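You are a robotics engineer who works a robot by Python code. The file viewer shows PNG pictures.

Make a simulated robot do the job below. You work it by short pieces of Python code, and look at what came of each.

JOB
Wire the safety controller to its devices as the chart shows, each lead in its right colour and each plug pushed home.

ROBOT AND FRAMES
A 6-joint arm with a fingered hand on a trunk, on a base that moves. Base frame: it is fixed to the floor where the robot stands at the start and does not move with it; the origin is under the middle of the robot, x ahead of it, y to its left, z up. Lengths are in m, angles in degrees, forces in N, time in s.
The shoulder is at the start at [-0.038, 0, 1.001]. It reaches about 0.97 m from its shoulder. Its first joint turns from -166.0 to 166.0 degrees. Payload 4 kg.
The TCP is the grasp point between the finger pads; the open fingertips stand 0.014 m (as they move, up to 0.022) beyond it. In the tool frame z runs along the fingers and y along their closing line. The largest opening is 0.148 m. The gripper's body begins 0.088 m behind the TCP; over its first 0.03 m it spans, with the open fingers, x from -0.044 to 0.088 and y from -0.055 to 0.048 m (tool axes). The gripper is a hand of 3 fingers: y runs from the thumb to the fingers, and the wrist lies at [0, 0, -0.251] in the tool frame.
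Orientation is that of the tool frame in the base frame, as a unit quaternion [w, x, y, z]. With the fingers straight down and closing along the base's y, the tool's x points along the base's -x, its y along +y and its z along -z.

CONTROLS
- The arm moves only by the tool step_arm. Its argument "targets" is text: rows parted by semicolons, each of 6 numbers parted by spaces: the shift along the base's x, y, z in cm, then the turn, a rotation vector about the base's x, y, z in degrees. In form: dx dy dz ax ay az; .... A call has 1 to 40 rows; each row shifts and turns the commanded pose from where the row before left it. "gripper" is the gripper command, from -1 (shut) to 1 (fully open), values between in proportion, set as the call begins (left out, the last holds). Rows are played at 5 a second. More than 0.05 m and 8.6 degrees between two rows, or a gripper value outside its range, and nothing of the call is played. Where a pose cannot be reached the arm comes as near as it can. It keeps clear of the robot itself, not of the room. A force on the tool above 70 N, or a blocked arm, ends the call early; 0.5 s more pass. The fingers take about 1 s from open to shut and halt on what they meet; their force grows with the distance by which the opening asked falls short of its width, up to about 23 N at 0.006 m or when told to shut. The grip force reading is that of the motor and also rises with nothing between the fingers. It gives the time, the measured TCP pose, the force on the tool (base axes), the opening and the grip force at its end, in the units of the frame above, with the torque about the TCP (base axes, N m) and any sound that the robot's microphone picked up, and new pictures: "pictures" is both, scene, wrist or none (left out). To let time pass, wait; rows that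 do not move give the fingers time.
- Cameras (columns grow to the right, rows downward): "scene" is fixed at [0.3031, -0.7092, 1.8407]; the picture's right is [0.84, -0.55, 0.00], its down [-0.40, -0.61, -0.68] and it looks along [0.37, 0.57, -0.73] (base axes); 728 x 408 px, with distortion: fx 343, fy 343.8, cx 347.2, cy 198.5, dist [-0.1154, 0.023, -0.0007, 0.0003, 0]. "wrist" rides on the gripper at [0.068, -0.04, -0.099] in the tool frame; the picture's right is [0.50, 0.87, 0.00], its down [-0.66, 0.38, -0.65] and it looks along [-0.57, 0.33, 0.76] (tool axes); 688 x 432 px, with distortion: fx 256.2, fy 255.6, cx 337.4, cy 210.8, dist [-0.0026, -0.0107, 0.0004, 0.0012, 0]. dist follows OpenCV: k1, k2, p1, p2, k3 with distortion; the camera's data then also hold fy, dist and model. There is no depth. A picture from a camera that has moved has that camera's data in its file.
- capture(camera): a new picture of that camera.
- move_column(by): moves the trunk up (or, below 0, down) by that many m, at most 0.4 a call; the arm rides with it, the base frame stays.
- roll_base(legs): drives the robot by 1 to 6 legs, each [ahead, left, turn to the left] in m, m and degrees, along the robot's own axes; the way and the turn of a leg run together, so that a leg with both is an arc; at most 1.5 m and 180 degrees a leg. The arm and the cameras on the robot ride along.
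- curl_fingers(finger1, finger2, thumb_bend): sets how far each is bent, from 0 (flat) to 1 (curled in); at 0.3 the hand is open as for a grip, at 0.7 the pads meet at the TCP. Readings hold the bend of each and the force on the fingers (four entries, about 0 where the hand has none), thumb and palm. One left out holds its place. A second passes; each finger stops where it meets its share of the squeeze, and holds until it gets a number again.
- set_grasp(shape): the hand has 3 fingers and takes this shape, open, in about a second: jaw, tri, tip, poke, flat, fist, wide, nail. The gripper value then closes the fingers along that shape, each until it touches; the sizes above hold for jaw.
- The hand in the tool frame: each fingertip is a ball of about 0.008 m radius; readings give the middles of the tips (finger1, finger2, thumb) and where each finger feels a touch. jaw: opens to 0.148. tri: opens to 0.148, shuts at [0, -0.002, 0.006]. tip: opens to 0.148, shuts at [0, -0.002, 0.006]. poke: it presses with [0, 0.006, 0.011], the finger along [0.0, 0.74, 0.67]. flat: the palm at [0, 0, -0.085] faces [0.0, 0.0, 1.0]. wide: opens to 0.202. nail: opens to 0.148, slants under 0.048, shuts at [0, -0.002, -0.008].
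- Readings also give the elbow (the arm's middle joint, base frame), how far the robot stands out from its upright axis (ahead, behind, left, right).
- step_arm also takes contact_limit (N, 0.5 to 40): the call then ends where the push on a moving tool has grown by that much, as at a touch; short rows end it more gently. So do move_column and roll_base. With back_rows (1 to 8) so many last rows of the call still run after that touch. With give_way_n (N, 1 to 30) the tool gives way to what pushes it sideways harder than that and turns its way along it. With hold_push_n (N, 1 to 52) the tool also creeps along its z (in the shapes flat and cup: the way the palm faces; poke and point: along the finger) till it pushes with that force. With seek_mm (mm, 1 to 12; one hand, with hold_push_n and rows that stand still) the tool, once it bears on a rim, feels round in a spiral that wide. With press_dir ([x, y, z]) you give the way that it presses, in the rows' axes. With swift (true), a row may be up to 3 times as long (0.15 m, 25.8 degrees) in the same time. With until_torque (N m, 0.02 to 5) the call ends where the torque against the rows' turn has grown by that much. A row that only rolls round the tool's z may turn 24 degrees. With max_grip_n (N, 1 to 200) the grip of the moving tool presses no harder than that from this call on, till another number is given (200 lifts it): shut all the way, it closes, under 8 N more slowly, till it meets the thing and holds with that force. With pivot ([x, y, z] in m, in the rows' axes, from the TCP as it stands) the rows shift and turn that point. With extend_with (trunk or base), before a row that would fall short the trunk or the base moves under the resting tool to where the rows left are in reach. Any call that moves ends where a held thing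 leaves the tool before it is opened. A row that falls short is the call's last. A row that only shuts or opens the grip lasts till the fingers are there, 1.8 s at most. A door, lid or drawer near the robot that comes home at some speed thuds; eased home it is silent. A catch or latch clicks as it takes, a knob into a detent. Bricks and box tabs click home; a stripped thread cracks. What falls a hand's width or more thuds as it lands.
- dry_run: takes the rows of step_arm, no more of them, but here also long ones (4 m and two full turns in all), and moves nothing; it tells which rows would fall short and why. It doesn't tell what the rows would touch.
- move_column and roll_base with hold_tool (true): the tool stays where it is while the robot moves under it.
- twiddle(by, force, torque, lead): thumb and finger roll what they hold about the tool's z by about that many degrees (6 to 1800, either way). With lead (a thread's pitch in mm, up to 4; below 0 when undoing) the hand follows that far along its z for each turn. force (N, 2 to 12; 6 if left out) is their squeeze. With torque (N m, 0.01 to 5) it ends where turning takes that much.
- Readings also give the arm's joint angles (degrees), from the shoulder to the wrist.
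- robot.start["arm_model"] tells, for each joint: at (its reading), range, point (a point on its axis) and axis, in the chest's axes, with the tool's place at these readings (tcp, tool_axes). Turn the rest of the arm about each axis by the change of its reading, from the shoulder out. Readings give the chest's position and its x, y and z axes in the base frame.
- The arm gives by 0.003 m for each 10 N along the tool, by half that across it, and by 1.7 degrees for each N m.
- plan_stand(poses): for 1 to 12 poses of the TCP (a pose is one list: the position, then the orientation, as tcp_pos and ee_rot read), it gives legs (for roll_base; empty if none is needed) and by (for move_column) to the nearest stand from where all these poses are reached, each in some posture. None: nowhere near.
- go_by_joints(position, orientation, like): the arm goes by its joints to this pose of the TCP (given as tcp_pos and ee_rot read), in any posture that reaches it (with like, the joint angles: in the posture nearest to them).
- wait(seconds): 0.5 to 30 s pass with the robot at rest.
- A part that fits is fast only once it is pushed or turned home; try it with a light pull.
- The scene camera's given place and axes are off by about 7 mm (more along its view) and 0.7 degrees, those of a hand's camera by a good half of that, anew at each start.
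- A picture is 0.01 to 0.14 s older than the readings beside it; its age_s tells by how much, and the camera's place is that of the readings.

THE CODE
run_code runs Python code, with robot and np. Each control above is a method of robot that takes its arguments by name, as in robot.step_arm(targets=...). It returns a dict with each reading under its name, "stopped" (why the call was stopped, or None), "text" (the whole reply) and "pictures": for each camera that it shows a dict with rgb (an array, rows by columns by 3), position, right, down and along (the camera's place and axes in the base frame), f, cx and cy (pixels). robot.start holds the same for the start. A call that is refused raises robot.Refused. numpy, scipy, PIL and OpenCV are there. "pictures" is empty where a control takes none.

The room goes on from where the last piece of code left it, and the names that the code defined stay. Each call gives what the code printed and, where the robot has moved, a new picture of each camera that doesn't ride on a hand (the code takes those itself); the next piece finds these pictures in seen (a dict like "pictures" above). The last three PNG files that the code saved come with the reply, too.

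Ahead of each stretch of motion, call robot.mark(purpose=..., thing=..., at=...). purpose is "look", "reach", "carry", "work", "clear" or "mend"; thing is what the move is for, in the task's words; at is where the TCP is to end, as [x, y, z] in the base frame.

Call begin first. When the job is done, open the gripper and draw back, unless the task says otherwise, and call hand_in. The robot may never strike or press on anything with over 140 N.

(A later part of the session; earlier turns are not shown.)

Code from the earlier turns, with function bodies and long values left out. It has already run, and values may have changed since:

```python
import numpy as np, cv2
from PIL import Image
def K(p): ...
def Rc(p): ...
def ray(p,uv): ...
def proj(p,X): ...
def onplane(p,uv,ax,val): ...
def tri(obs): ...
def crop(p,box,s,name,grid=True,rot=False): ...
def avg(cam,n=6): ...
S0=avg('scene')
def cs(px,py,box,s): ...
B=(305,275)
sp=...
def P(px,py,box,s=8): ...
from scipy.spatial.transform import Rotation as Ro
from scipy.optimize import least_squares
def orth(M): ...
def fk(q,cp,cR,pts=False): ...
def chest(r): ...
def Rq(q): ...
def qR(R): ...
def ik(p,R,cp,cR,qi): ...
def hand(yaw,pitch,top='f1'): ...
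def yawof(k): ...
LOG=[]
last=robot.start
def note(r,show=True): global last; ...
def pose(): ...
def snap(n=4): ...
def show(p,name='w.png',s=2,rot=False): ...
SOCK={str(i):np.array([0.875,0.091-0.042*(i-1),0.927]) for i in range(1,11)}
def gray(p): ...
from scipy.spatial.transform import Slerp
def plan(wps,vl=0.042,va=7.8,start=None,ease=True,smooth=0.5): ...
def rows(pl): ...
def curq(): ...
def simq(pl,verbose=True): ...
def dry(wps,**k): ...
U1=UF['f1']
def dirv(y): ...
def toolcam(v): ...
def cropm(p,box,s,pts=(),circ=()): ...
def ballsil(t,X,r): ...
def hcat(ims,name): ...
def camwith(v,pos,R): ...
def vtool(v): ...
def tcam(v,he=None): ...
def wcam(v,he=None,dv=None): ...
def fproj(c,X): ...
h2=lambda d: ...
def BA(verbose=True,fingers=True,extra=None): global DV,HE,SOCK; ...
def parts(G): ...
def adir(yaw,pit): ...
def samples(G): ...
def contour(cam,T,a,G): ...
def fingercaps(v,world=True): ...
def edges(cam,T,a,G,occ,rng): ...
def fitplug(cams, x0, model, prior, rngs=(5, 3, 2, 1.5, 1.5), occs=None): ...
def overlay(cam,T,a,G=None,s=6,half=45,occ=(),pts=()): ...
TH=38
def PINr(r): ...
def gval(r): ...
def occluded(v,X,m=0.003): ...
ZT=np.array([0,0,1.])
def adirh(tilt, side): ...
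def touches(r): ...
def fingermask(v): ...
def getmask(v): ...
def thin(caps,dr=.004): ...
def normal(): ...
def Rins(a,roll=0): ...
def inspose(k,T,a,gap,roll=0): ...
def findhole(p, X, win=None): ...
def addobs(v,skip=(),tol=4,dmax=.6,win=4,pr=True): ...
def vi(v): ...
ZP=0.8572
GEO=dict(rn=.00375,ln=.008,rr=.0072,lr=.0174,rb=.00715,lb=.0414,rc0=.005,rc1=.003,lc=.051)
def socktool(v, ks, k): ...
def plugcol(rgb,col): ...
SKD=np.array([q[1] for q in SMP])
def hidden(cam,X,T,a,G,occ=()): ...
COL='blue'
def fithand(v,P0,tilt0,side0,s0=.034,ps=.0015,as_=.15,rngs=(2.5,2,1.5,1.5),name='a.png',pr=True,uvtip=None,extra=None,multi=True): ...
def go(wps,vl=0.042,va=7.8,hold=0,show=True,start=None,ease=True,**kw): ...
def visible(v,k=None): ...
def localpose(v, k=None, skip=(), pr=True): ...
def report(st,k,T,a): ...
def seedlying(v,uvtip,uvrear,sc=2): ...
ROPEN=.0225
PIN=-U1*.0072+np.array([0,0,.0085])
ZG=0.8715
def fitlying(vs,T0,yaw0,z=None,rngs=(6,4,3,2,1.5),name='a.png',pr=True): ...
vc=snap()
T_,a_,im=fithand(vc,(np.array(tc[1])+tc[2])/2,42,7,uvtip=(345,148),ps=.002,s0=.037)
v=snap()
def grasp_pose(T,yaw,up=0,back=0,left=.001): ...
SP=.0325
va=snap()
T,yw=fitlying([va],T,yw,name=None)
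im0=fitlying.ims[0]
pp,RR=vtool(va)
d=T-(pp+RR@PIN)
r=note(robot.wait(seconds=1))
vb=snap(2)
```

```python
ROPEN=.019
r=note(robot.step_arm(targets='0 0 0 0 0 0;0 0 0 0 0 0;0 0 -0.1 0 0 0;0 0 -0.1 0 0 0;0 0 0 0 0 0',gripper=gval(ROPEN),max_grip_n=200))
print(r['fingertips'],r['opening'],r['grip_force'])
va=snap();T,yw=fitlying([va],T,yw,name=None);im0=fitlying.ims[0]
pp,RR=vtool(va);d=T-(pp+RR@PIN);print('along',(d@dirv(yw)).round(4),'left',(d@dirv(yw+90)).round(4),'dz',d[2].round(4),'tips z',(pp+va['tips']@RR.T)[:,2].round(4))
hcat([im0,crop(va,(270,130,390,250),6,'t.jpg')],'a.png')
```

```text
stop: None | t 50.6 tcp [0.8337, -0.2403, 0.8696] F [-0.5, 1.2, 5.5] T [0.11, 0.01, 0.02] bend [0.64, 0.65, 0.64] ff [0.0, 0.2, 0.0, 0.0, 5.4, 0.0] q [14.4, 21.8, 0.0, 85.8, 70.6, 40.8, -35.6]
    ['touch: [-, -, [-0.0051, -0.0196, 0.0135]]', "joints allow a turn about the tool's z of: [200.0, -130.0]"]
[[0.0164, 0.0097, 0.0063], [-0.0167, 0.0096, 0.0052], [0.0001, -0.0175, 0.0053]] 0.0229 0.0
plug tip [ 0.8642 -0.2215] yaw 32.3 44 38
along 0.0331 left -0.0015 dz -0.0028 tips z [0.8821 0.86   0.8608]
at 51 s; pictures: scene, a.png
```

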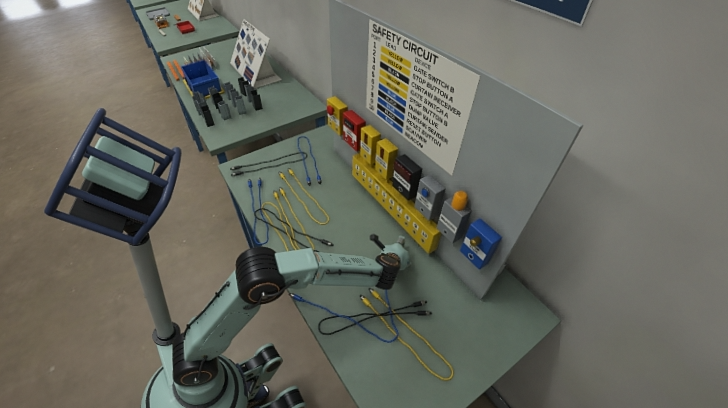

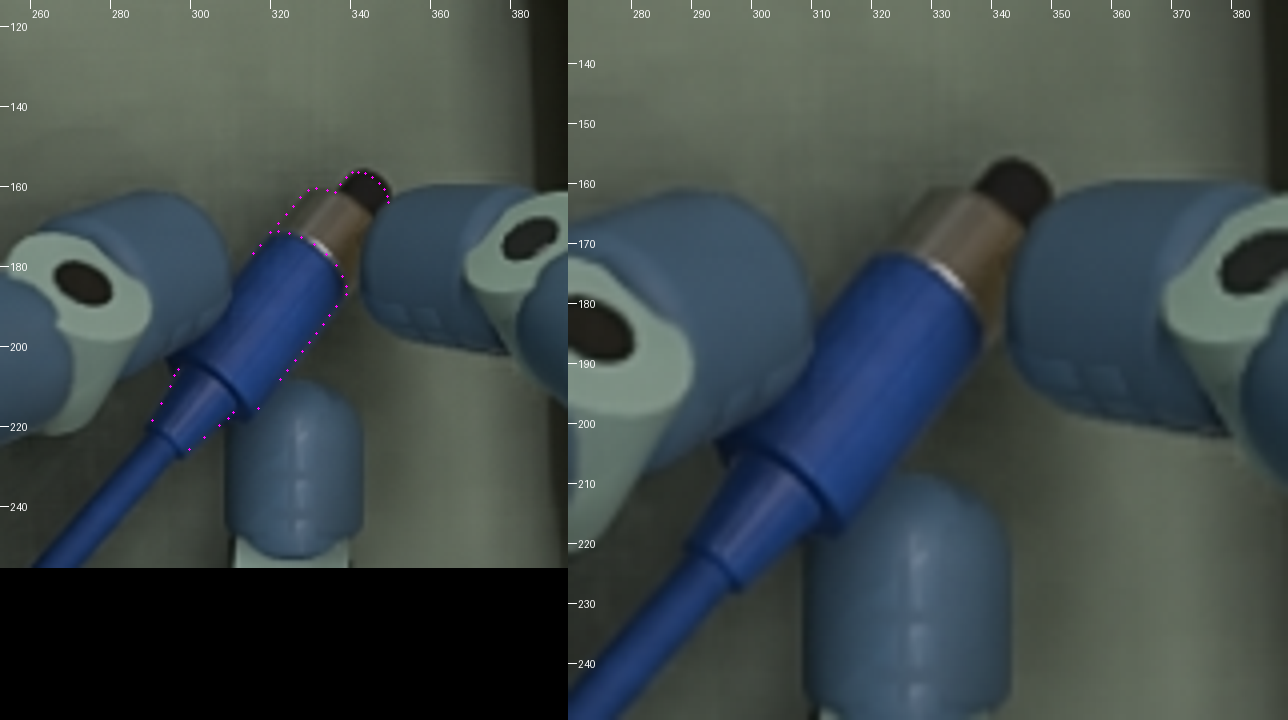

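```python
r=note(robot.curl_fingers(finger2=0.74,thumb_bend=0.74))
print(r['fingertips'],r['opening'],r['grip_force'])
vb=snap(1);i1=crop(vb,(270,130,390,250),5,'t.jpg')
robot.mark(purpose='carry',thing='blue lead, first plug, to controller port 10',at=[0.85,-0.278,0.925])
p,R=pose()
r=go([(p+[-.003,-.003,.025],R)],vl=.008,hold=1)
print(r['fingertips'],r['opening'],r['grip_force'])
vc=snap(2);hcat([i1,crop(vc,(270,130,390,250),5,'t.jpg')],'b.png')
```

```text
stop: None | t 54.6 tcp [0.8338, -0.2399, 0.869] F [-0.4, -0.6, 4.4] T [0.04, 0.04, -0.05] bend [0.64, 0.67, 0.69] ff [0.0, 8.1, 0.0, 0.0, 11.1, 0.1] q [14.4, 21.8, 0.0, 85.8, 70.7, 40.7, -35.7]
    ['mean force: [-0.56, 0.04, 4.3]', 'touch: [-, [-0.0083, 0.005, 0.0063], [-0.0038, -0.0102, 0.01]]']
[[0.0164, 0.0097, 0.0063], [-0.0098, 0.0106, 0.0057], [0.0004, -0.0128, 0.0069]] 0.0126 9.4
stop: None | t 56.1 tcp [0.8306, -0.2436, 0.8905] F [0.5, -0.1, -0.1] T [-0.02, -0.01, 0.0] bend [0.64, 0.67, 0.69] ff [0.0, 7.2, 0.0, 0.1, 6.5, 0.0] q [15.0, 20.0, 0.0, 84.9, 67.7, 42.2, -32.0]
    ['touch: [-, [-0.0075, 0.0037, 0.0077], [-0.0041, -0.0088, 0.0083]]', "joints allow a turn about the tool's z of: [200.0, -140.0]"]
    err mm [-0.2 -0.7 -3.5] deg [-0.16  0.17  0.09]
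[[0.0164, 0.0097, 0.0063], [-0.0098, 0.0106, 0.0057], [0.0004, -0.0128, 0.0069]] 0.0135 7.2
at 56 s; pictures: scene, b.png
```

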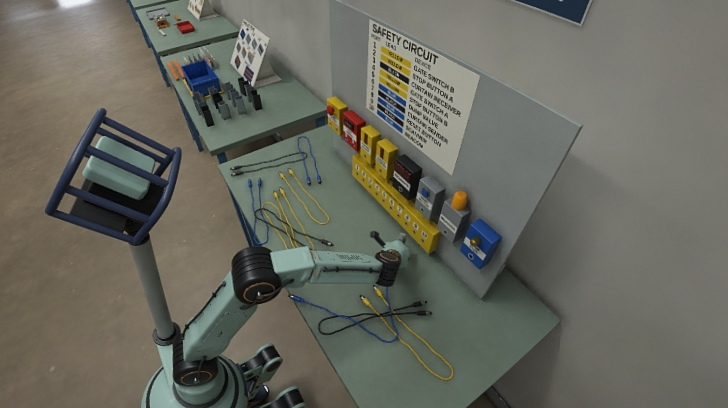

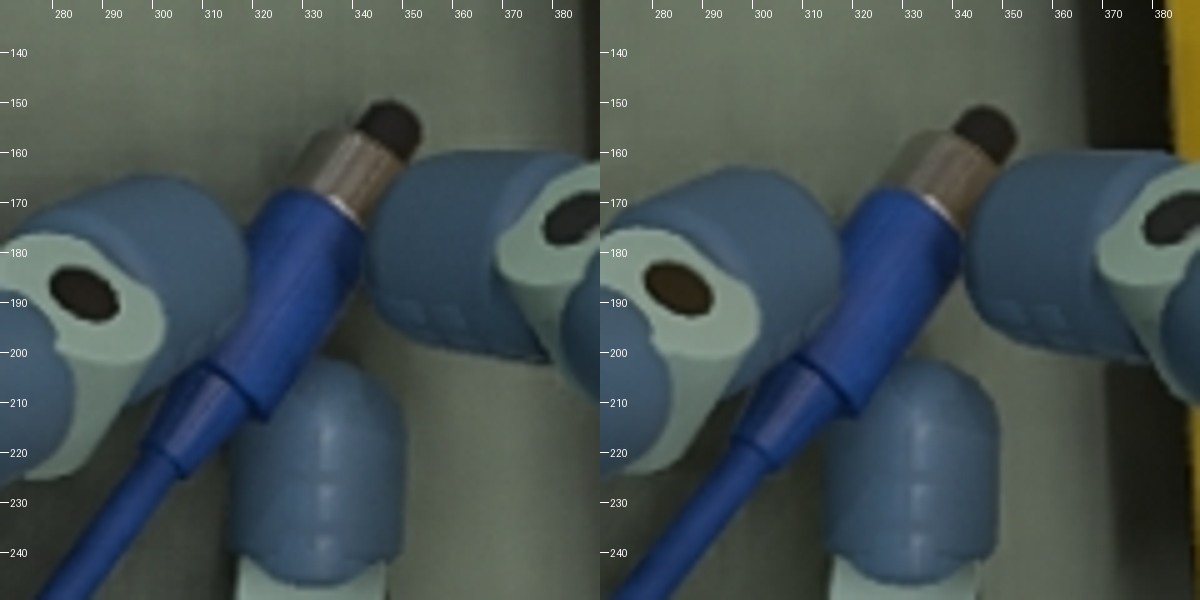

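```python
def findnose(v,near=(346,157),rad=16):
    g=cv2.GaussianBlur(v['rgb'].astype(np.float32).max(2),(0,0),2.5);yy,xx=np.mgrid[:432,:688]
    m=(np.hypot(xx-near[0],yy-near[1])<rad)&(getmask(v)<.5);g=np.where(m,g+.5*np.hypot(xx-near[0],yy-near[1]),1e9)
    iy,ix=np.unravel_index(g.argmin(),g.shape);return np.array([ix+1.,iy-1.])
def pinchpt(r):
    tc=touches(r);return (np.array(tc[1])+tc[2])/2
P0=pinchpt(last);print(P0)
TT,aa,im=fithand(vc,P0,39,3,uvtip=findnose(vc),ps=.002,s0=.035,name=None)
print('finger1 ahead of nose tip',((vc['tips'][0]-TT)@aa+.0095).round(4))
st=localpose(vc);report(st,'10',TT,aa)
p,R=inspose('10',TT,aa,.008)
Rm=Slerp([0,1],Ro.from_matrix([st[1],R]))(.6).as_matrix()
r=go([(st[0]*.4+p*.6+[-.012,0,.006],Rm),(p,R)],vl=.02,va=6,start=st,hold=1)
v=snap();st=localpose(v,'10')
T2,a2,im2=fithand(v,pinchpt(r),39,3,uvtip=fproj(tcam(v),TT)[0],ps=.002,s0=.035,name=None)
report(st,'10',T2,a2)
hcat([im,im2],'a.png')
```

```text
[-0.0058  -0.00255  0.008  ]
tip tool [0.0113 0.0079 0.0402] uv [347.7 155.1] tilt 39.4 side 3.3 s 0.0375 off [ 4.6 -0.4 -3.3] sc 44.4 55 52 [0.5 0.4 1.2] [0.8 0.6]
finger1 ahead of nose tip -0.0132
holes ['3', '8', '9'] shift [-0.7  1.2 -0.3] [ 0.04 -0.    0.02] maxres 3.4
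nose rel. hole: in -32.1 left 55.6 up -37.9 mm; axis left 34.7 up 1.7 deg
stop: None | t 58.2 tcp [0.8498, -0.2727, 0.9304] F [-0.3, -0.5, -0.2] T [0.04, 0.03, 0.03] bend [0.64, 0.67, 0.69] ff [0.0, 6.7, 0.0, 0.0, 6.2, 0.0] q [3.8, 13.7, 0.0, 87.0, -5.3, 15.0, 64.1]
    ['touch: [-, [-0.0077, 0.0037, 0.0068], [-0.0038, -0.0087, 0.0101]]', "joints allow a turn about the tool's z of: [110.0, -240.0]"]
    err mm [ 1.7  0.4 -0.1] deg [0.15 0.21 0.  ]
holes ['6', '9', '10', 'beacon', 'valve'] shift [ 0.1  0.8 -0.4] [ 0.03 -0.    0.02] maxres 2.3
tip tool [0.0145 0.0061 0.035 ] uv [348.4 153.9] tilt 41.7 side 3.9 s 0.0344 off [ 0.7  0.8 -0.9] sc 42.4 51 49 [0.4 0.3 1. ] [0.7 0.5]
nose rel. hole: in -10.3 left 3.8 up 4.3 mm; axis left 0.7 up 2.1 deg
at 59 s; pictures: scene, a.png
```

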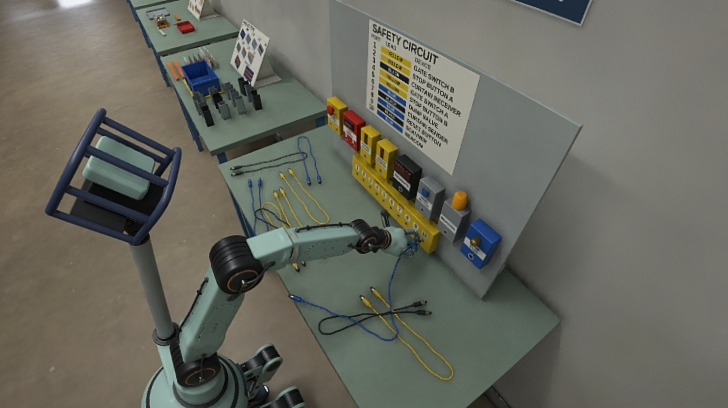

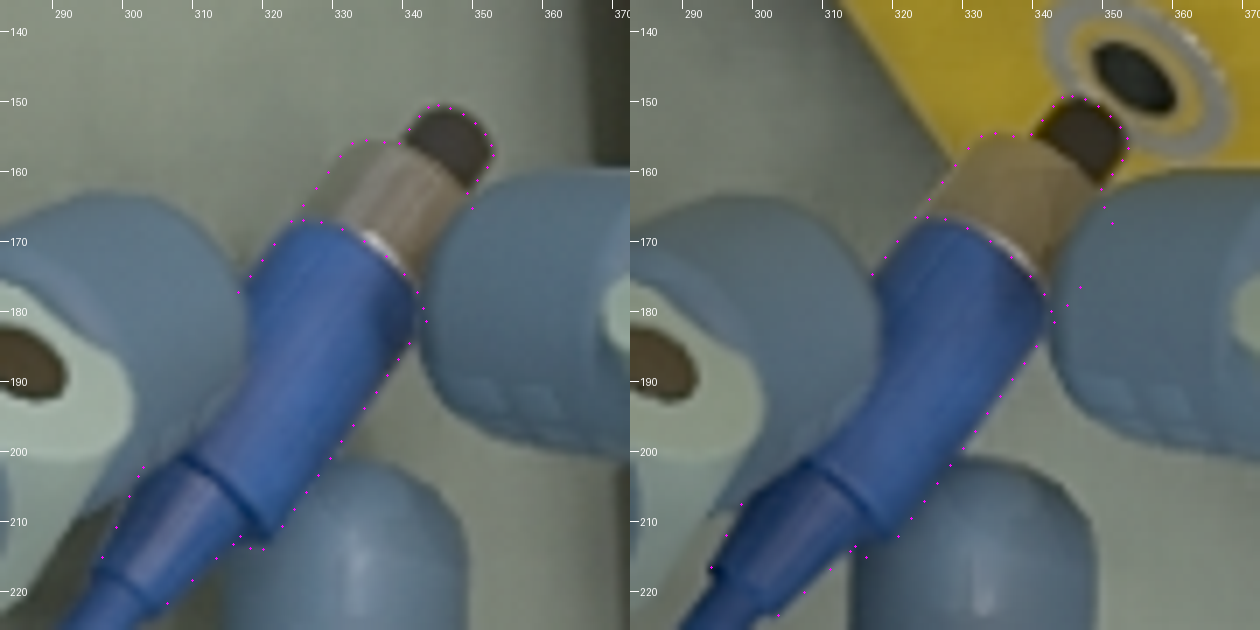

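```python
def fitplug(cams,x0,model,prior,rngs=(5,3,2,1.5,1.5),occs=None,bias=False):
    x=np.array(x0,float);occs=occs or [()]*len(cams);nx=len(x)
    if bias: x=np.r_[x,0.]
    for rng in rngs:
        T,a,G=model(x[:nx]);E=[];SG=[]
        for c,o in zip(cams,occs):
            q,n,w=edges(c,T,a,G,o,rng);X=contour(c,T,a,G)[0];s_=(T-X)@a
            ctr=T-np.outer(s_+np.where(SKD==3,-.003,np.where(SKD>=2,.003,0)),a)
            SG.append(np.sign(((fproj(c,X)-fproj(c,ctr))*n).sum(1))*(SKD!=4));E.append((q,n,w))
        fs=1.5 if rng<2.5 else 3
        def res(x):
            T,a,G=model(x[:nx]);out=[prior(x[:nx]),x[nx:]/.5]
            for c,(q,n,w),sg in zip(cams,E,SG):
                e=(((fproj(c,contour(c,T,a,G)[0])-q)*n).sum(1)+(x[nx]*sg if bias else 0))*w/.5
                out.append(np.sign(e)*fs*np.sqrt(np.log1p((e/fs)**2)))
            return np.concatenate(out)
        s=least_squares(res,x,x_scale='jac',max_nfev=12);x=s.x
    w=np.concatenate([e[2] for e in E]);r=s.fun[-len(w):]
    return x[:nx],dict(n=int((w>.3).sum()),inl=int(((np.abs(r)<1.2)&(w>.3)).sum()),sd=np.sqrt(np.diag(np.linalg.pinv(s.jac.T@s.jac)))[:nx],bias=x[nx:])
def fithand(v,P0,tilt0,side0,s0=.034,ps=.0008,as_=.15,rngs=(2.5,2,1.5,1.5),name='a.png',pr=True,uvtip=None,extra=None,multi=True):
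    c=tcam(v);c['mask']=getmask(v);c['pmask']=plugcol(v['rgb'],COL).astype(np.float32);o=thin(fingercaps(v,False),.0075)
    def mod(x): return x[:3],adirh(x[3],x[4]),GEO
    def prior(x):
        T,a,_=mod(x);d=P0-T;d=d-a*(d@a);out=np.r_[d/ps,(x[3]-np.radians(tilt0))/as_,(x[4]-np.radians(side0))/as_]
        return out if extra is None else np.r_[out,extra(T,a)]
    best=None
    for dt,ds in ([(0,0),(4,0),(-4,0),(0,4),(0,-4)] if multi else [(0,0)]):
        an=np.radians([tilt0+dt,side0+ds]);x0=np.r_[P0+adirh(*an)*s0,an]
        if uvtip is not None:
            x0=least_squares(lambda x:np.r_[prior(x)*.5,(x[3:]-an)/.01,(fproj(c,x[:3])[0]-uvtip)/.2,((x[:3]-P0)@adirh(x[3],x[4])-s0)/.002],x0,x_scale='jac').x
        x,info=fitplug([c],x0,mod,prior,rngs,[o],bias=True)
        q,n,w=edges(c,*mod(x),o,1.5);e=((fproj(c,contour(c,*mod(x))[0])-q)*n).sum(1)
        sc=(np.minimum(w*2,1)*np.exp(-.5*(e/.6)**2)).sum()-.25*(prior(x)**2).sum()
        if best is None or sc>best[0]: best=(sc,x,info)
    sc,x,info=best
    T,a,_=mod(x);d=P0-T
    if pr: print('tip tool',T.round(4),'uv',fproj(c,T)[0].round(1),'tilt %.1f side %.1f'%tuple(np.degrees(x[3:])),'s %.4f'%(-d@a),'off',((d-a*(d@a))*1e3).round(1),'sc %.1f'%sc,info['n'],info['inl'],'bias',info['bias'].round(2),(info['sd'][:3]*1e3).round(1),np.degrees(info['sd'][3:]).round(1))
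    c=dict(c);c['rgb']=(255*(v['rgb']/255.)**.7).astype(np.uint8)
    im=overlay(c,T,a,s=7,half=45,occ=o)
    if name: im.save(name)
    return T,a,im
UPH=np.cos(np.radians(38))*U1-np.sin(np.radians(38))*ZT
P0=(pinchpt(LOG[-1])+pinchpt(LOG[-2]))/2-UPH*.0012
fithand(vc,P0,40,3,uvtip=(347.7,155.1),name=None)
TT,aa,im=fithand(v,P0,40,3,uvtip=(348.4,153.9),name=None)
report(st,'10',TT,aa)
def keeppose(st,k,T,gap,off=(0,0)):
    n=normal();return SOCK[k]-n*gap+np.cross([0,0,1.],n)*off[0]+[0,0,off[1]]-st[1]@T,st[1]
robot.mark(purpose='work',thing='blue plug into controller port 10',at=list(keeppose(st,'10',TT,-.008)[0]))
r=go([keeppose(st,'10',TT,.0025)],vl=.005,start=st,hold=2)
v=snap();st=localpose(v,'10',skip=['10'])
T2,a2,im2=fithand(v,P0,40,3,uvtip=fproj(tcam(v),TT)[0],name=None)
report(st,'10',T2,a2)
hcat([im2,cropm(v,(325,130,375,180),12,[fproj(wcam(v,dv=np.r_[st[0]-vtool(v)[0],0,0,0]),SOCK['10'])[0]])],'a.png')
```

```text
tip tool [0.0131 0.0067 0.0365] uv [347.8 155. ] tilt 38.8 side 2.9 s 0.0352 off [ 0.3 -0.2 -0.1] sc 44.5 53 52 bias [-0.27] [0.5 0.3 0.8] [0.7 0.5]
tip tool [0.0148 0.006  0.0345] uv [348.5 153.8] tilt 42.0 side 4.0 s 0.0345 off [-0.2  0.4  0. ] sc 44.2 50 49 bias [-0.14] [0.4 0.2 0.7] [0.7 0.5]
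nose rel. hole: in -10.5 left 4.1 up 4.7 mm; axis left 0.9 up 2.4 deg
stop: None | t 60.3 tcp [0.8559, -0.2768, 0.9248] F [0.4, 1.1, -0.3] T [0.01, 0.01, 0.03] bend [0.64, 0.67, 0.69] ff [0.0, 6.6, 0.0, 0.0, 6.2, 0.0] q [4.2, 15.1, 0.0, 85.5, -4.0, 15.0, 62.7]
    ['mean force: [-0.07, -0.38, -0.42]', 'touch: [-, [-0.0079, 0.0047, 0.0065], [-0.0032, -0.0091, 0.0088]]', "joints allow a turn about the tool's z of: [110.0, -230.0]"]
    err mm [-0.5  0.3 -0.8] deg [-0.06  0.06  0.11]
holes ['9', 'beacon', 'valve'] shift [ 0.1 -0.6 -1. ] [ 0.06 -0.01 -0.03] maxres 1.0
tip tool [0.02   0.0049 0.03  ] uv [352.2 149.8] tilt 52.5 side 9.9 s 0.0349 off [-0.   0.5 -0.2] sc 36.5 48 44 bias [-0.25] [0.4 0.3 0.7] [0.9 0.6]
nose rel. hole: in -3.5 left 4.4 up 5.6 mm; axis left 7.3 up 12.4 deg
at 60 s; pictures: scene, a.png
```

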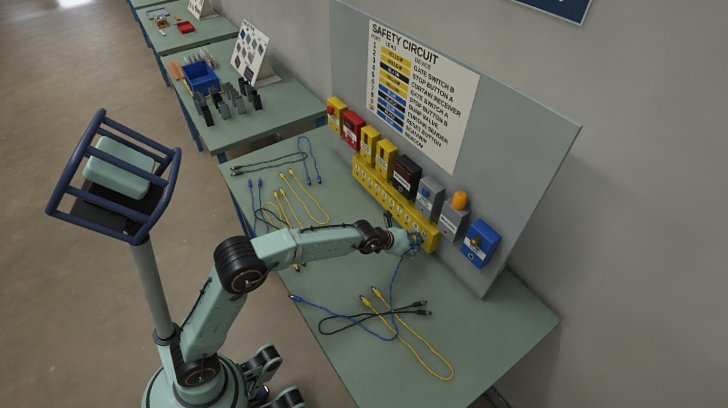

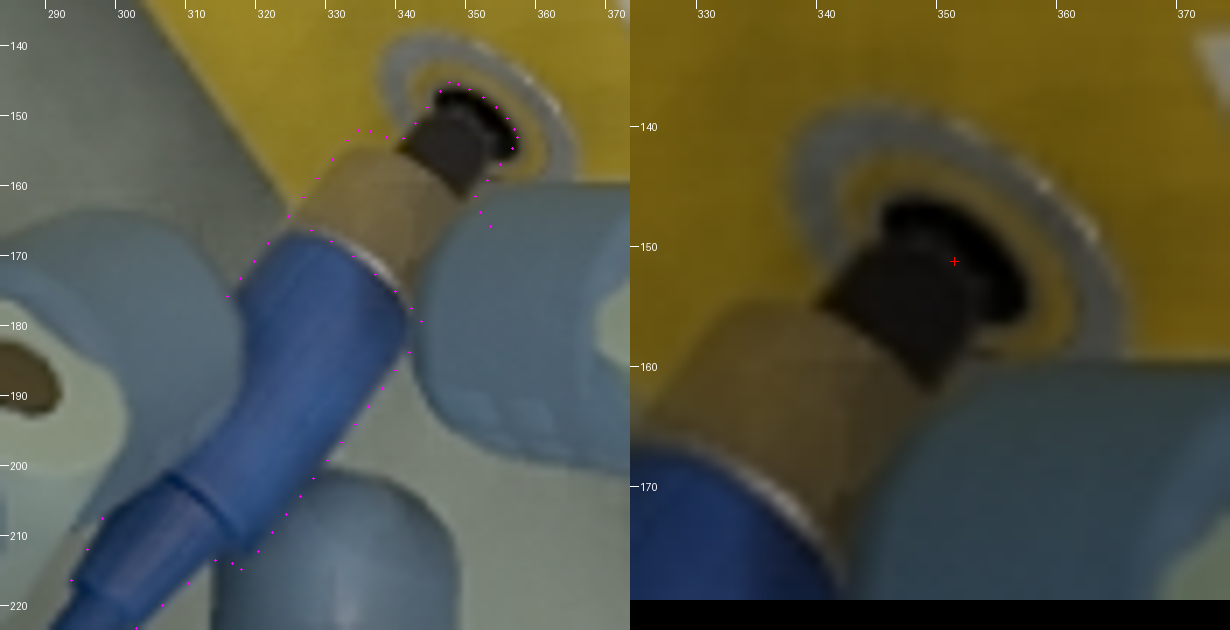

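```python
e=report(st,'10',TT,aa)
n=normal()
r=go([keeppose(st,'10',TT,.001),keeppose(st,'10',TT,-.011)],vl=.0015,start=st,contact_limit=3,ease=False)
print(r['fingertips'])
v=snap();st=localpose(v,'10',skip=['10']);report(st,'10',TT,aa)
hcat([overlay(tcam(v),TT,aa,s=7,half=45),cropm(v,(325,130,375,180),12,[fproj(wcam(v,dv=np.r_[st[0]-vtool(v)[0],0,0,0]),SOCK['10'])[0]])],'a.png')
```

```text
nose rel. hole: in -2.8 left 0.6 up -0.2 mm; axis left 0.9 up 2.4 deg
stop: stopped in row 3: the force on the tool changed by as much as was asked; the commanded pose now lies on the row's line, as far along as the tool got | t 61.6 tcp [0.8576, -0.2773, 0.9264] F [-2.5, 0.3, 0.1] T [-0.01, 0.0, 0.02] bend [0.64, 0.67, 0.69] ff [0.1, 6.7, 0.1, 0.0, 6.5, 0.0] q [4.3, 15.3, 0.0, 85.2, -3.7, 15.2, 62.4]
    ['touch: [-, [-0.009, 0.003, 0.0074], [-0.0033, -0.009, 0.0092]]', "joints allow a turn about the tool's z of: [110.0, -230.0]", "stopped in row 3: the force on the tool changed by as much as was asked; the commanded pose now lies on the row's line, as far along as the tool got"]
    err mm [-12.3   0.    0.9] deg [0.   0.1  0.11]
[[0.0164, 0.0097, 0.0063], [-0.0094, 0.008, 0.007], [0.0004, -0.0128, 0.0069]]
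holes ['9', 'beacon', 'valve'] shift [0.2 0.4 1.1] [ 0.03 -0.03 -0.03] maxres 1.1
nose rel. hole: in -1.9 left -0.1 up 0.4 mm; axis left 0.9 up 2.4 deg
at 62 s; pictures: scene, a.png
```

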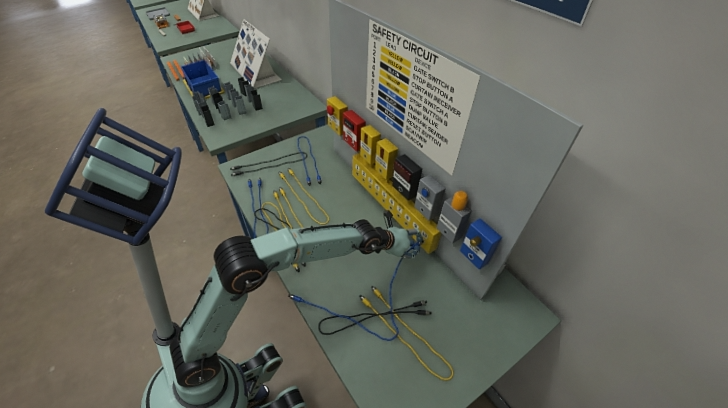

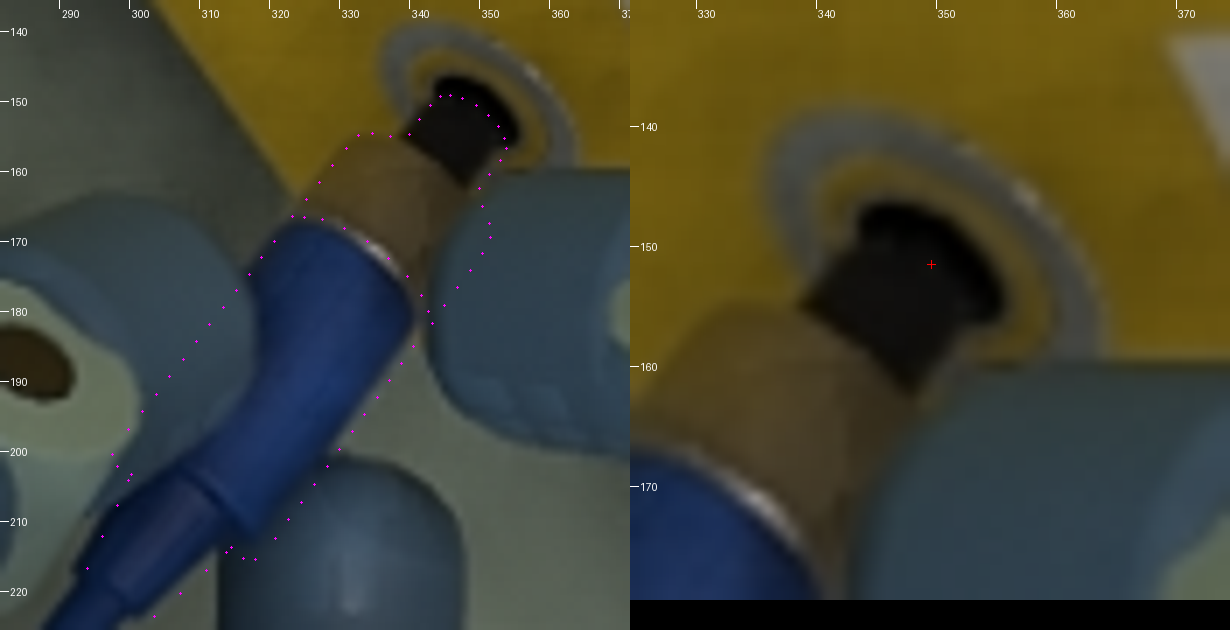

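```python
def camat(v,st):
    t=tcam(v);return camwith(v,st[0]+st[1]@t['position'],st[1]@Rc(t))
def onface(c,uv,k,gap=0):
    n=normal();d=ray(c,uv);X=c['position']+d*((SOCK[k]-n*gap-c['position'])@n)/(d@n);e=X-SOCK[k]
    return np.array([e@np.cross([0,0,1.],n),e[2]])*1e3
c=camat(v,st)
print('hole uv',fproj(c,SOCK['10']),'ray',ray(c,(347.7,154.1)))
for g in(0,.001,.002): print(g,onface(c,(347.7,154.1),'10',g).round(2))
S1=avg('scene',8);cropm(S1,(395,220,440,260),20,[sp['10']]).save('b.png')
vv=snap(8);crop(dict(rgb=(255*np.clip(vv['rgb']/150.,0,1)**.55).astype(np.uint8)),(325,130,375,180),20,'a.png')
```

```text
hole uv [[349.58230077 151.51438462]] ray [ 0.51344033 -0.50793054 -0.69165424]
0 [-2.12 -2.93]
0.001 [-1.16 -1.6 ]
0.002 [-0.21 -0.28]
at 65 s; pictures: b.png, a.png
```

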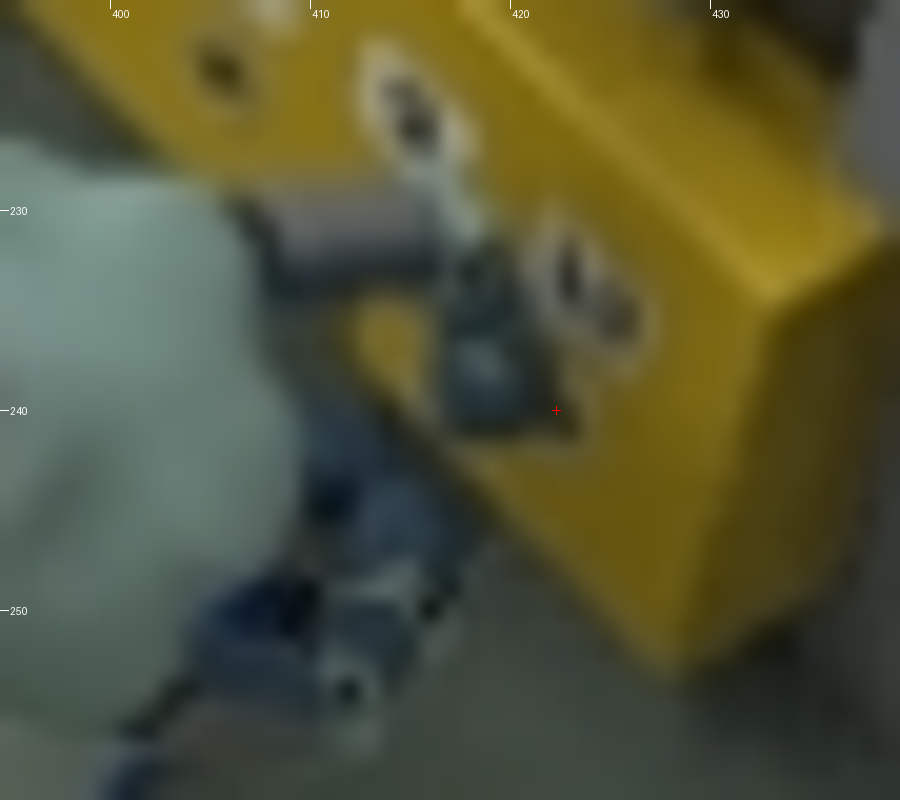

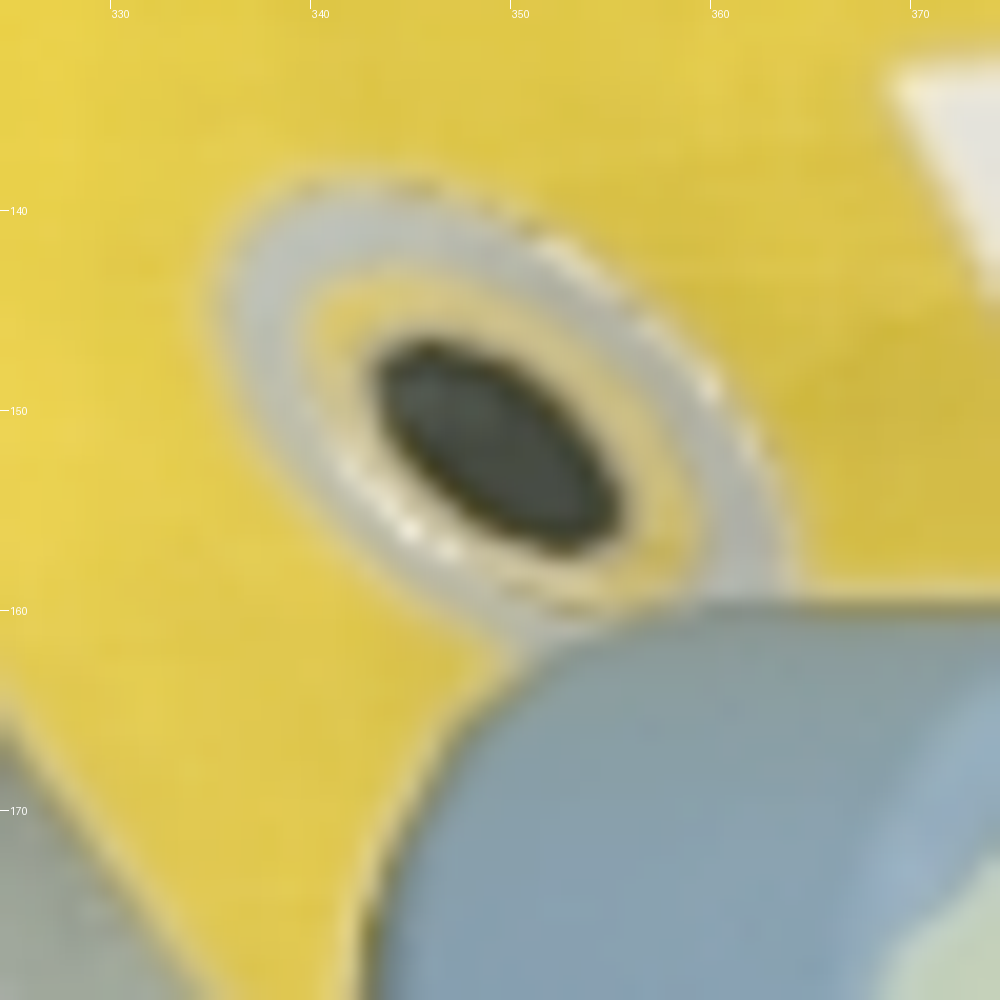

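```python
show(vv,'b.png');crop(S1,(270,200,470,390),5,'a.png')
```

```text
at 65 s; pictures: b.png, a.png
```

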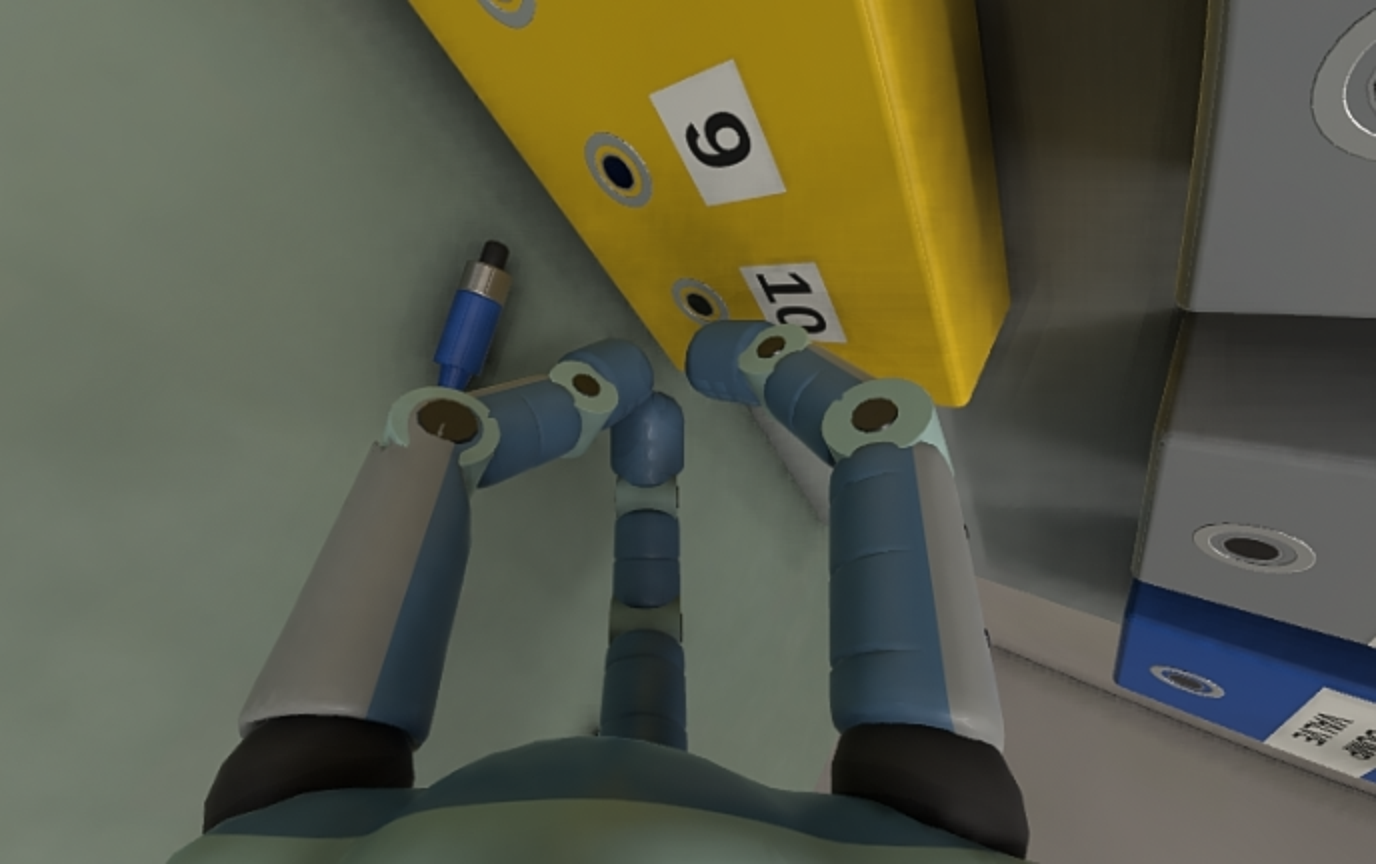

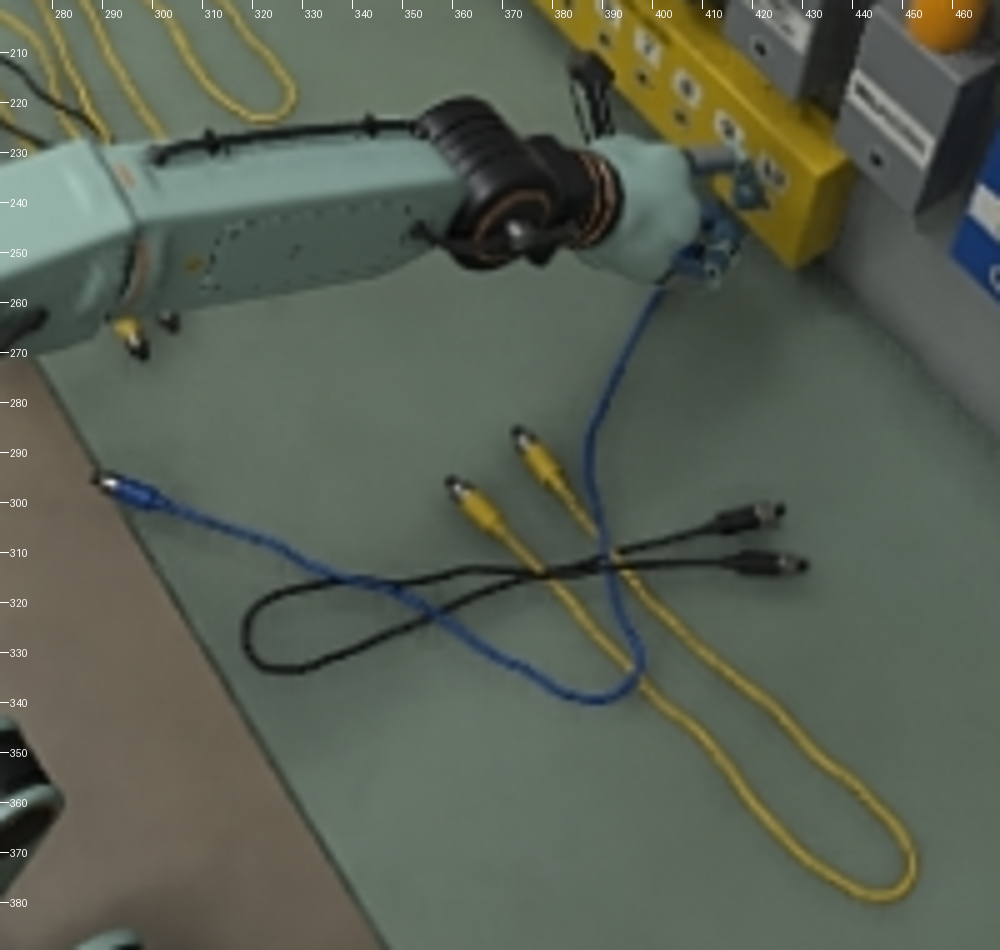

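```python
def sc_on(uv,z=ZP): return onplane(S0,uv,2,z)
# calibrate the scene camera on the port map
def calscene():
    ks=list(sp);X=np.array([SOCK[k] for k in ks]);U=np.array([sp[k] for k in ks])
    X=np.r_[X,[[0.5245,-0.2404,ZP],[0.565,-0.2422,ZP]]];U=np.r_[U,[cs(144,172,B,8),cs(236,123,B,8)]]
    mk=lambda x:camwith(S0,S0['position']+x[:3],Ro.from_rotvec(x[3:]).as_matrix()@Rc(S0))
    s=least_squares(lambda x:np.r_[(fproj(mk(x),X)-U).ravel()/.4,x[:3]/.008,x[3:]/.012],np.zeros(6),x_scale=1e-3)
    print(s.x.round(4),np.abs(s.fun).max().round(1));return mk(s.x)
SC=calscene()
def scene(n=4):
    p=avg('scene',n);q=dict(SC);q['rgb']=p['rgb'];q.pop('g',None);return q
def topview(q,name='t.png',x0=.38,x1=.94,y0=-.72,y1=.56,res=.001):
    from PIL import ImageDraw
    xs=np.arange(x1,x0,-res);ys=np.arange(y1,y0,-res);Y,X=np.meshgrid(ys,xs)
    uv=fproj(q,np.c_[X.ravel(),Y.ravel(),np.full(X.size,ZP)]).astype(np.float32)
    im=Image.fromarray(cv2.remap(q['rgb'],uv[:,0].reshape(X.shape),uv[:,1].reshape(X.shape),cv2.INTER_CUBIC));d=ImageDraw.Draw(im)
    for y in np.arange(-.7,.6,.1):
        u=(y1-y)/res;d.text((u-10,im.height-12),'%.1f'%y,fill='white')
        for x in np.arange(.4,.95,.1):
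            w_=(x1-x)/res;d.line([u-3,w_,u+3,w_],fill='white');d.line([u,w_-3,u,w_+3],fill='white')
    for x in np.arange(.4,.95,.1): d.text((2,(x1-x)/res-5),'%.1f'%x,fill='white')
    if name: im.save(name)
    return im
q0_=dict(SC);topview(q0_,'a.png')
topview(scene(),'b.png')
print(onplane(SC,(357,408),2,.85),onplane(SC,(218,165),2,.85),onplane(SC,cs(96,480,(270,200),5),2,ZP),onplane(SC,cs(158,500,(270,200),5),2,ZP))
```

```text
[-0.0005 -0.0015  0.0017  0.0064 -0.0046 -0.0104] 1.8
[ 0.43158162 -0.56388425  0.85      ] [0.45991036 0.56809999 0.85      ] [ 0.43548744 -0.1797128   0.8572    ] [ 0.4617279  -0.21331794  0.8572    ]
at 65 s; pictures: a.png, b.png
```

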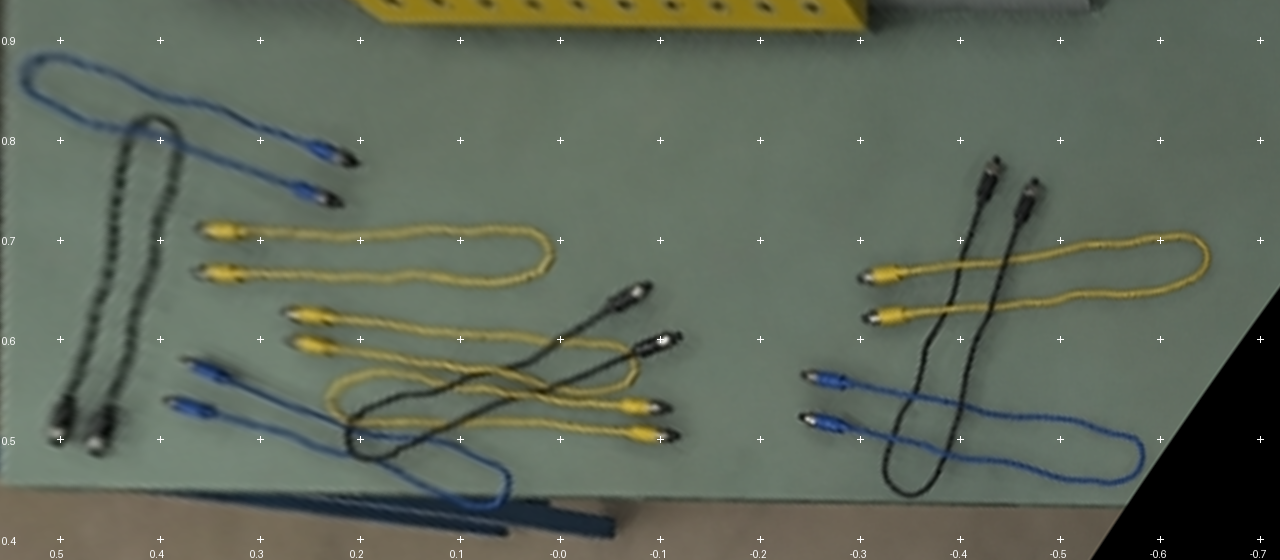

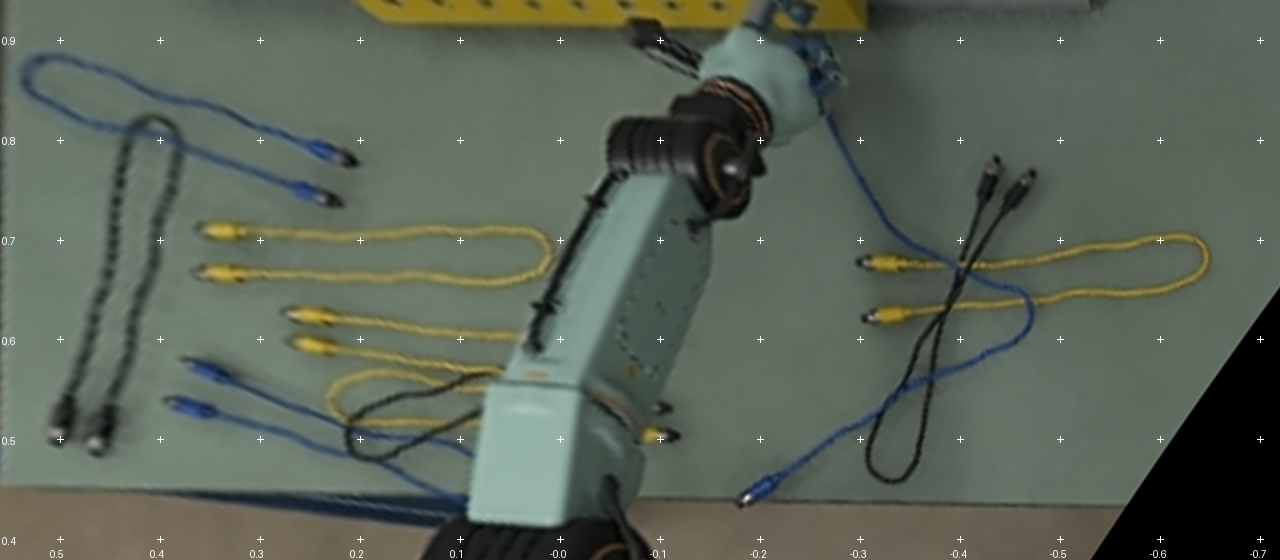

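```python
def grasp_pose(T,yaw,up=0,back=0,left=0.):
    R=Ro.from_rotvec(dirv(yaw)*np.radians(2.5)).as_matrix()@hand(yaw,TH);p=T-dirv(yaw)*(SP+back)+dirv(yaw+90)*left-R@PIN;p[2]=ZG+up;return p,R
ROPEN=.0195;ZG=.8700;SP=.0325
def relpin(v,T,yw):
    pp,RR=vtool(v);d=T-(pp+RR@PIN);print('along %.4f left %.4f'%(d@dirv(yw),d@dirv(yw+90)));return d@dirv(yw),d@dirv(yw+90)
ZP=.8582
T,yw=seedlying(vv,(496,248),(453,385));T,yw=fitlying([vv],T,yw,name=None)
pg=grasp_pose(T,yw,.02,.003);p0,R0=pose()
robot.mark(purpose='mend',thing='dropped blue plug',at=list(grasp_pose(T,yw)[0]))
wp=[(p0*.45+pg[0]*.55+[-.014,0,.008],Slerp([0,1],Ro.from_matrix([R0,pg[1]]))(.55).as_matrix()),pg]
simq(plan(wp,.015))
r=go(wp,vl=.015,gripper=gval(ROPEN),hold=1)
v=snap();show(v,'b.png');T,yw=fitlying([v],T,yw);relpin(v,T,yw)
```

```text
plug tip [ 0.8821 -0.2407] yaw 22.4 54 50
n 5 q end [ 13.  20.  85.  67.  34. -22.] min [  6.  14.  85.  14.  15. -22.] max [13. 20. 88. 67. 34. 43.] maxstep [ 3.  3.  2. 30.  6. 34.] err 0.000
stop: None | t 66.7 tcp [0.8486, -0.2567, 0.8893] F [-0.6, 0.2, -0.5] T [-0.01, -0.01, 0.0] bend [0.64, 0.64, 0.64] ff [0.0, 0.0, 0.0, 0.0, 0.0, 0.0] q [13.5, 20.0, 0.0, 85.0, 66.9, 33.9, -22.4]
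    ["joints allow a turn about the tool's z of: [190.0, -150.0]"]
    err mm [ 1.2 -1.1 -0.7] deg [ 0.06 -0.04  0.29]
plug tip [ 0.8822 -0.2421] yaw 22.3 51 49
along 0.0361 left 0.0008
at 67 s; pictures: scene, b.png, a.png
```

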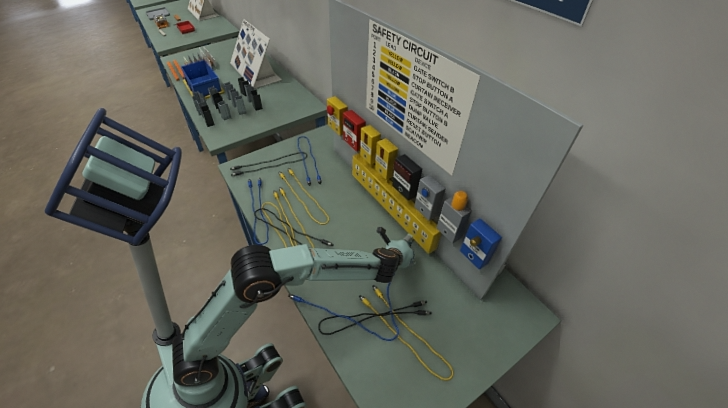

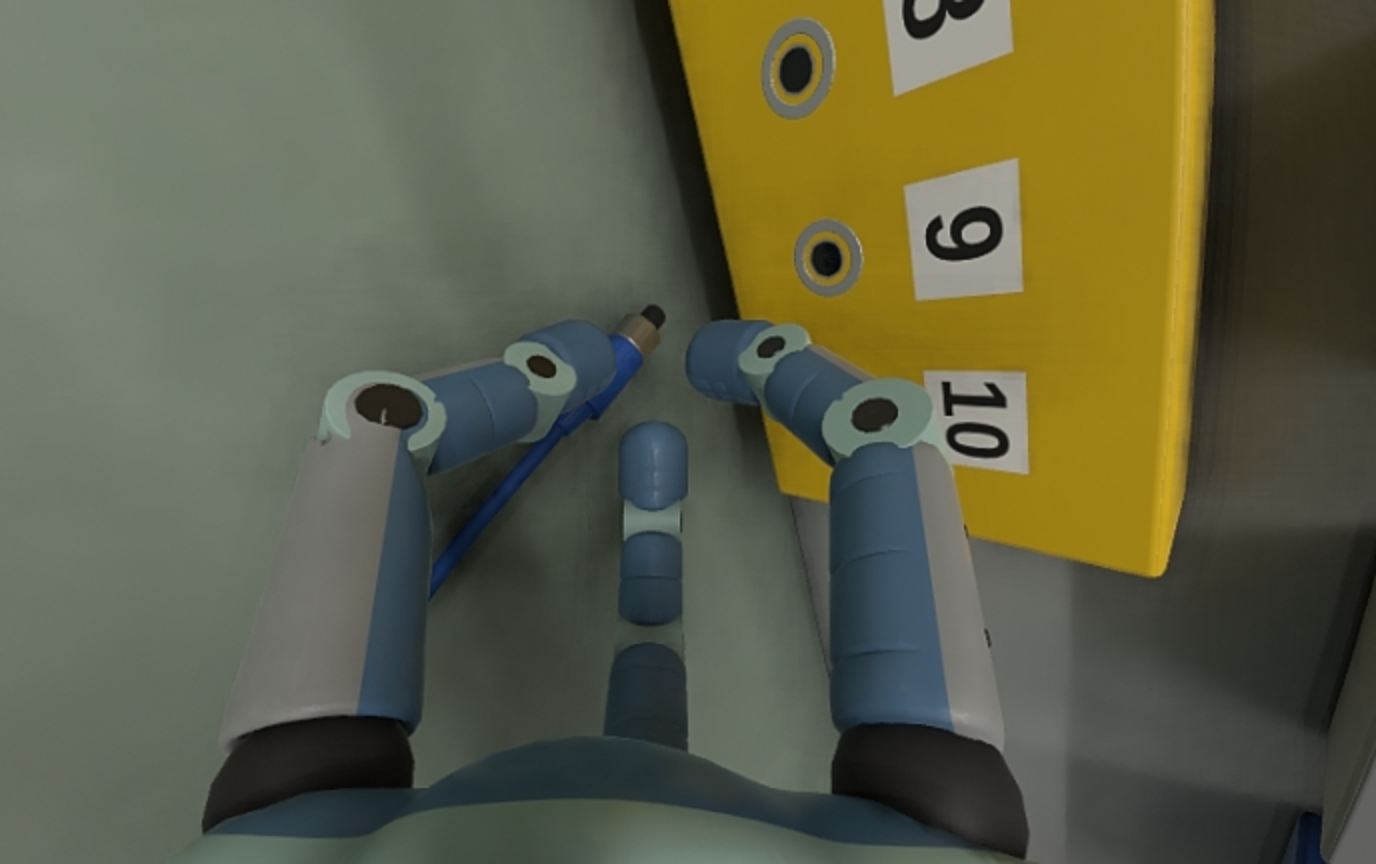

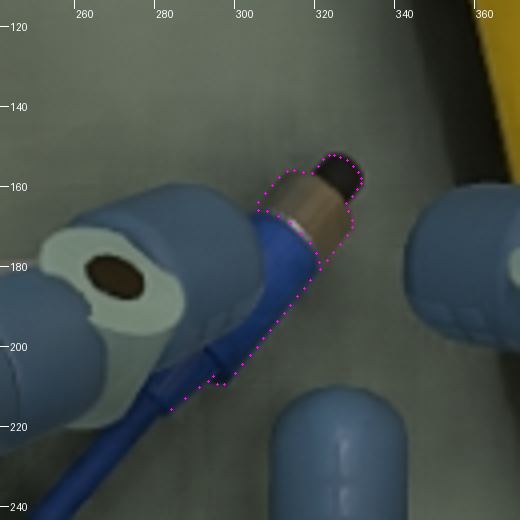

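```python
r=go([grasp_pose(T,yw,.005),grasp_pose(T,yw,-.0045)],vl=.006,start=vtool(v),hold=1)
va=snap();pp,RR=vtool(va);tz=(pp+va['tips']@RR.T)[:,2];print('tips z',tz.round(4))
T,yw=fitlying([va],T,yw,z=tz[2]-.0022);relpin(va,T,yw)
```

```text
stop: None | t 68.6 tcp [0.8497, -0.2544, 0.8687] F [0.5, 0.3, 7.6] T [0.07, 0.0, 0.01] bend [0.64, 0.65, 0.64] ff [0.0, 2.6, 0.1, 0.0, 5.4, 0.0] q [13.0, 21.6, 0.0, 86.0, 70.8, 32.5, -26.7]
    ['touch: [-, [-0.0211, 0.0105, 0.0109], [-0.0045, -0.0186, 0.0136]]', "joints allow a turn about the tool's z of: [200.0, -140.0]"]
    err mm [-0.5  1.3  3.2] deg [-0.12 -0.13  0.05]
tips z [0.8797 0.8579 0.8586]
plug tip [ 0.8821 -0.2412] yaw 22.8 48 45
along 0.0334 left -0.0012
at 69 s; pictures: scene, a.png
```

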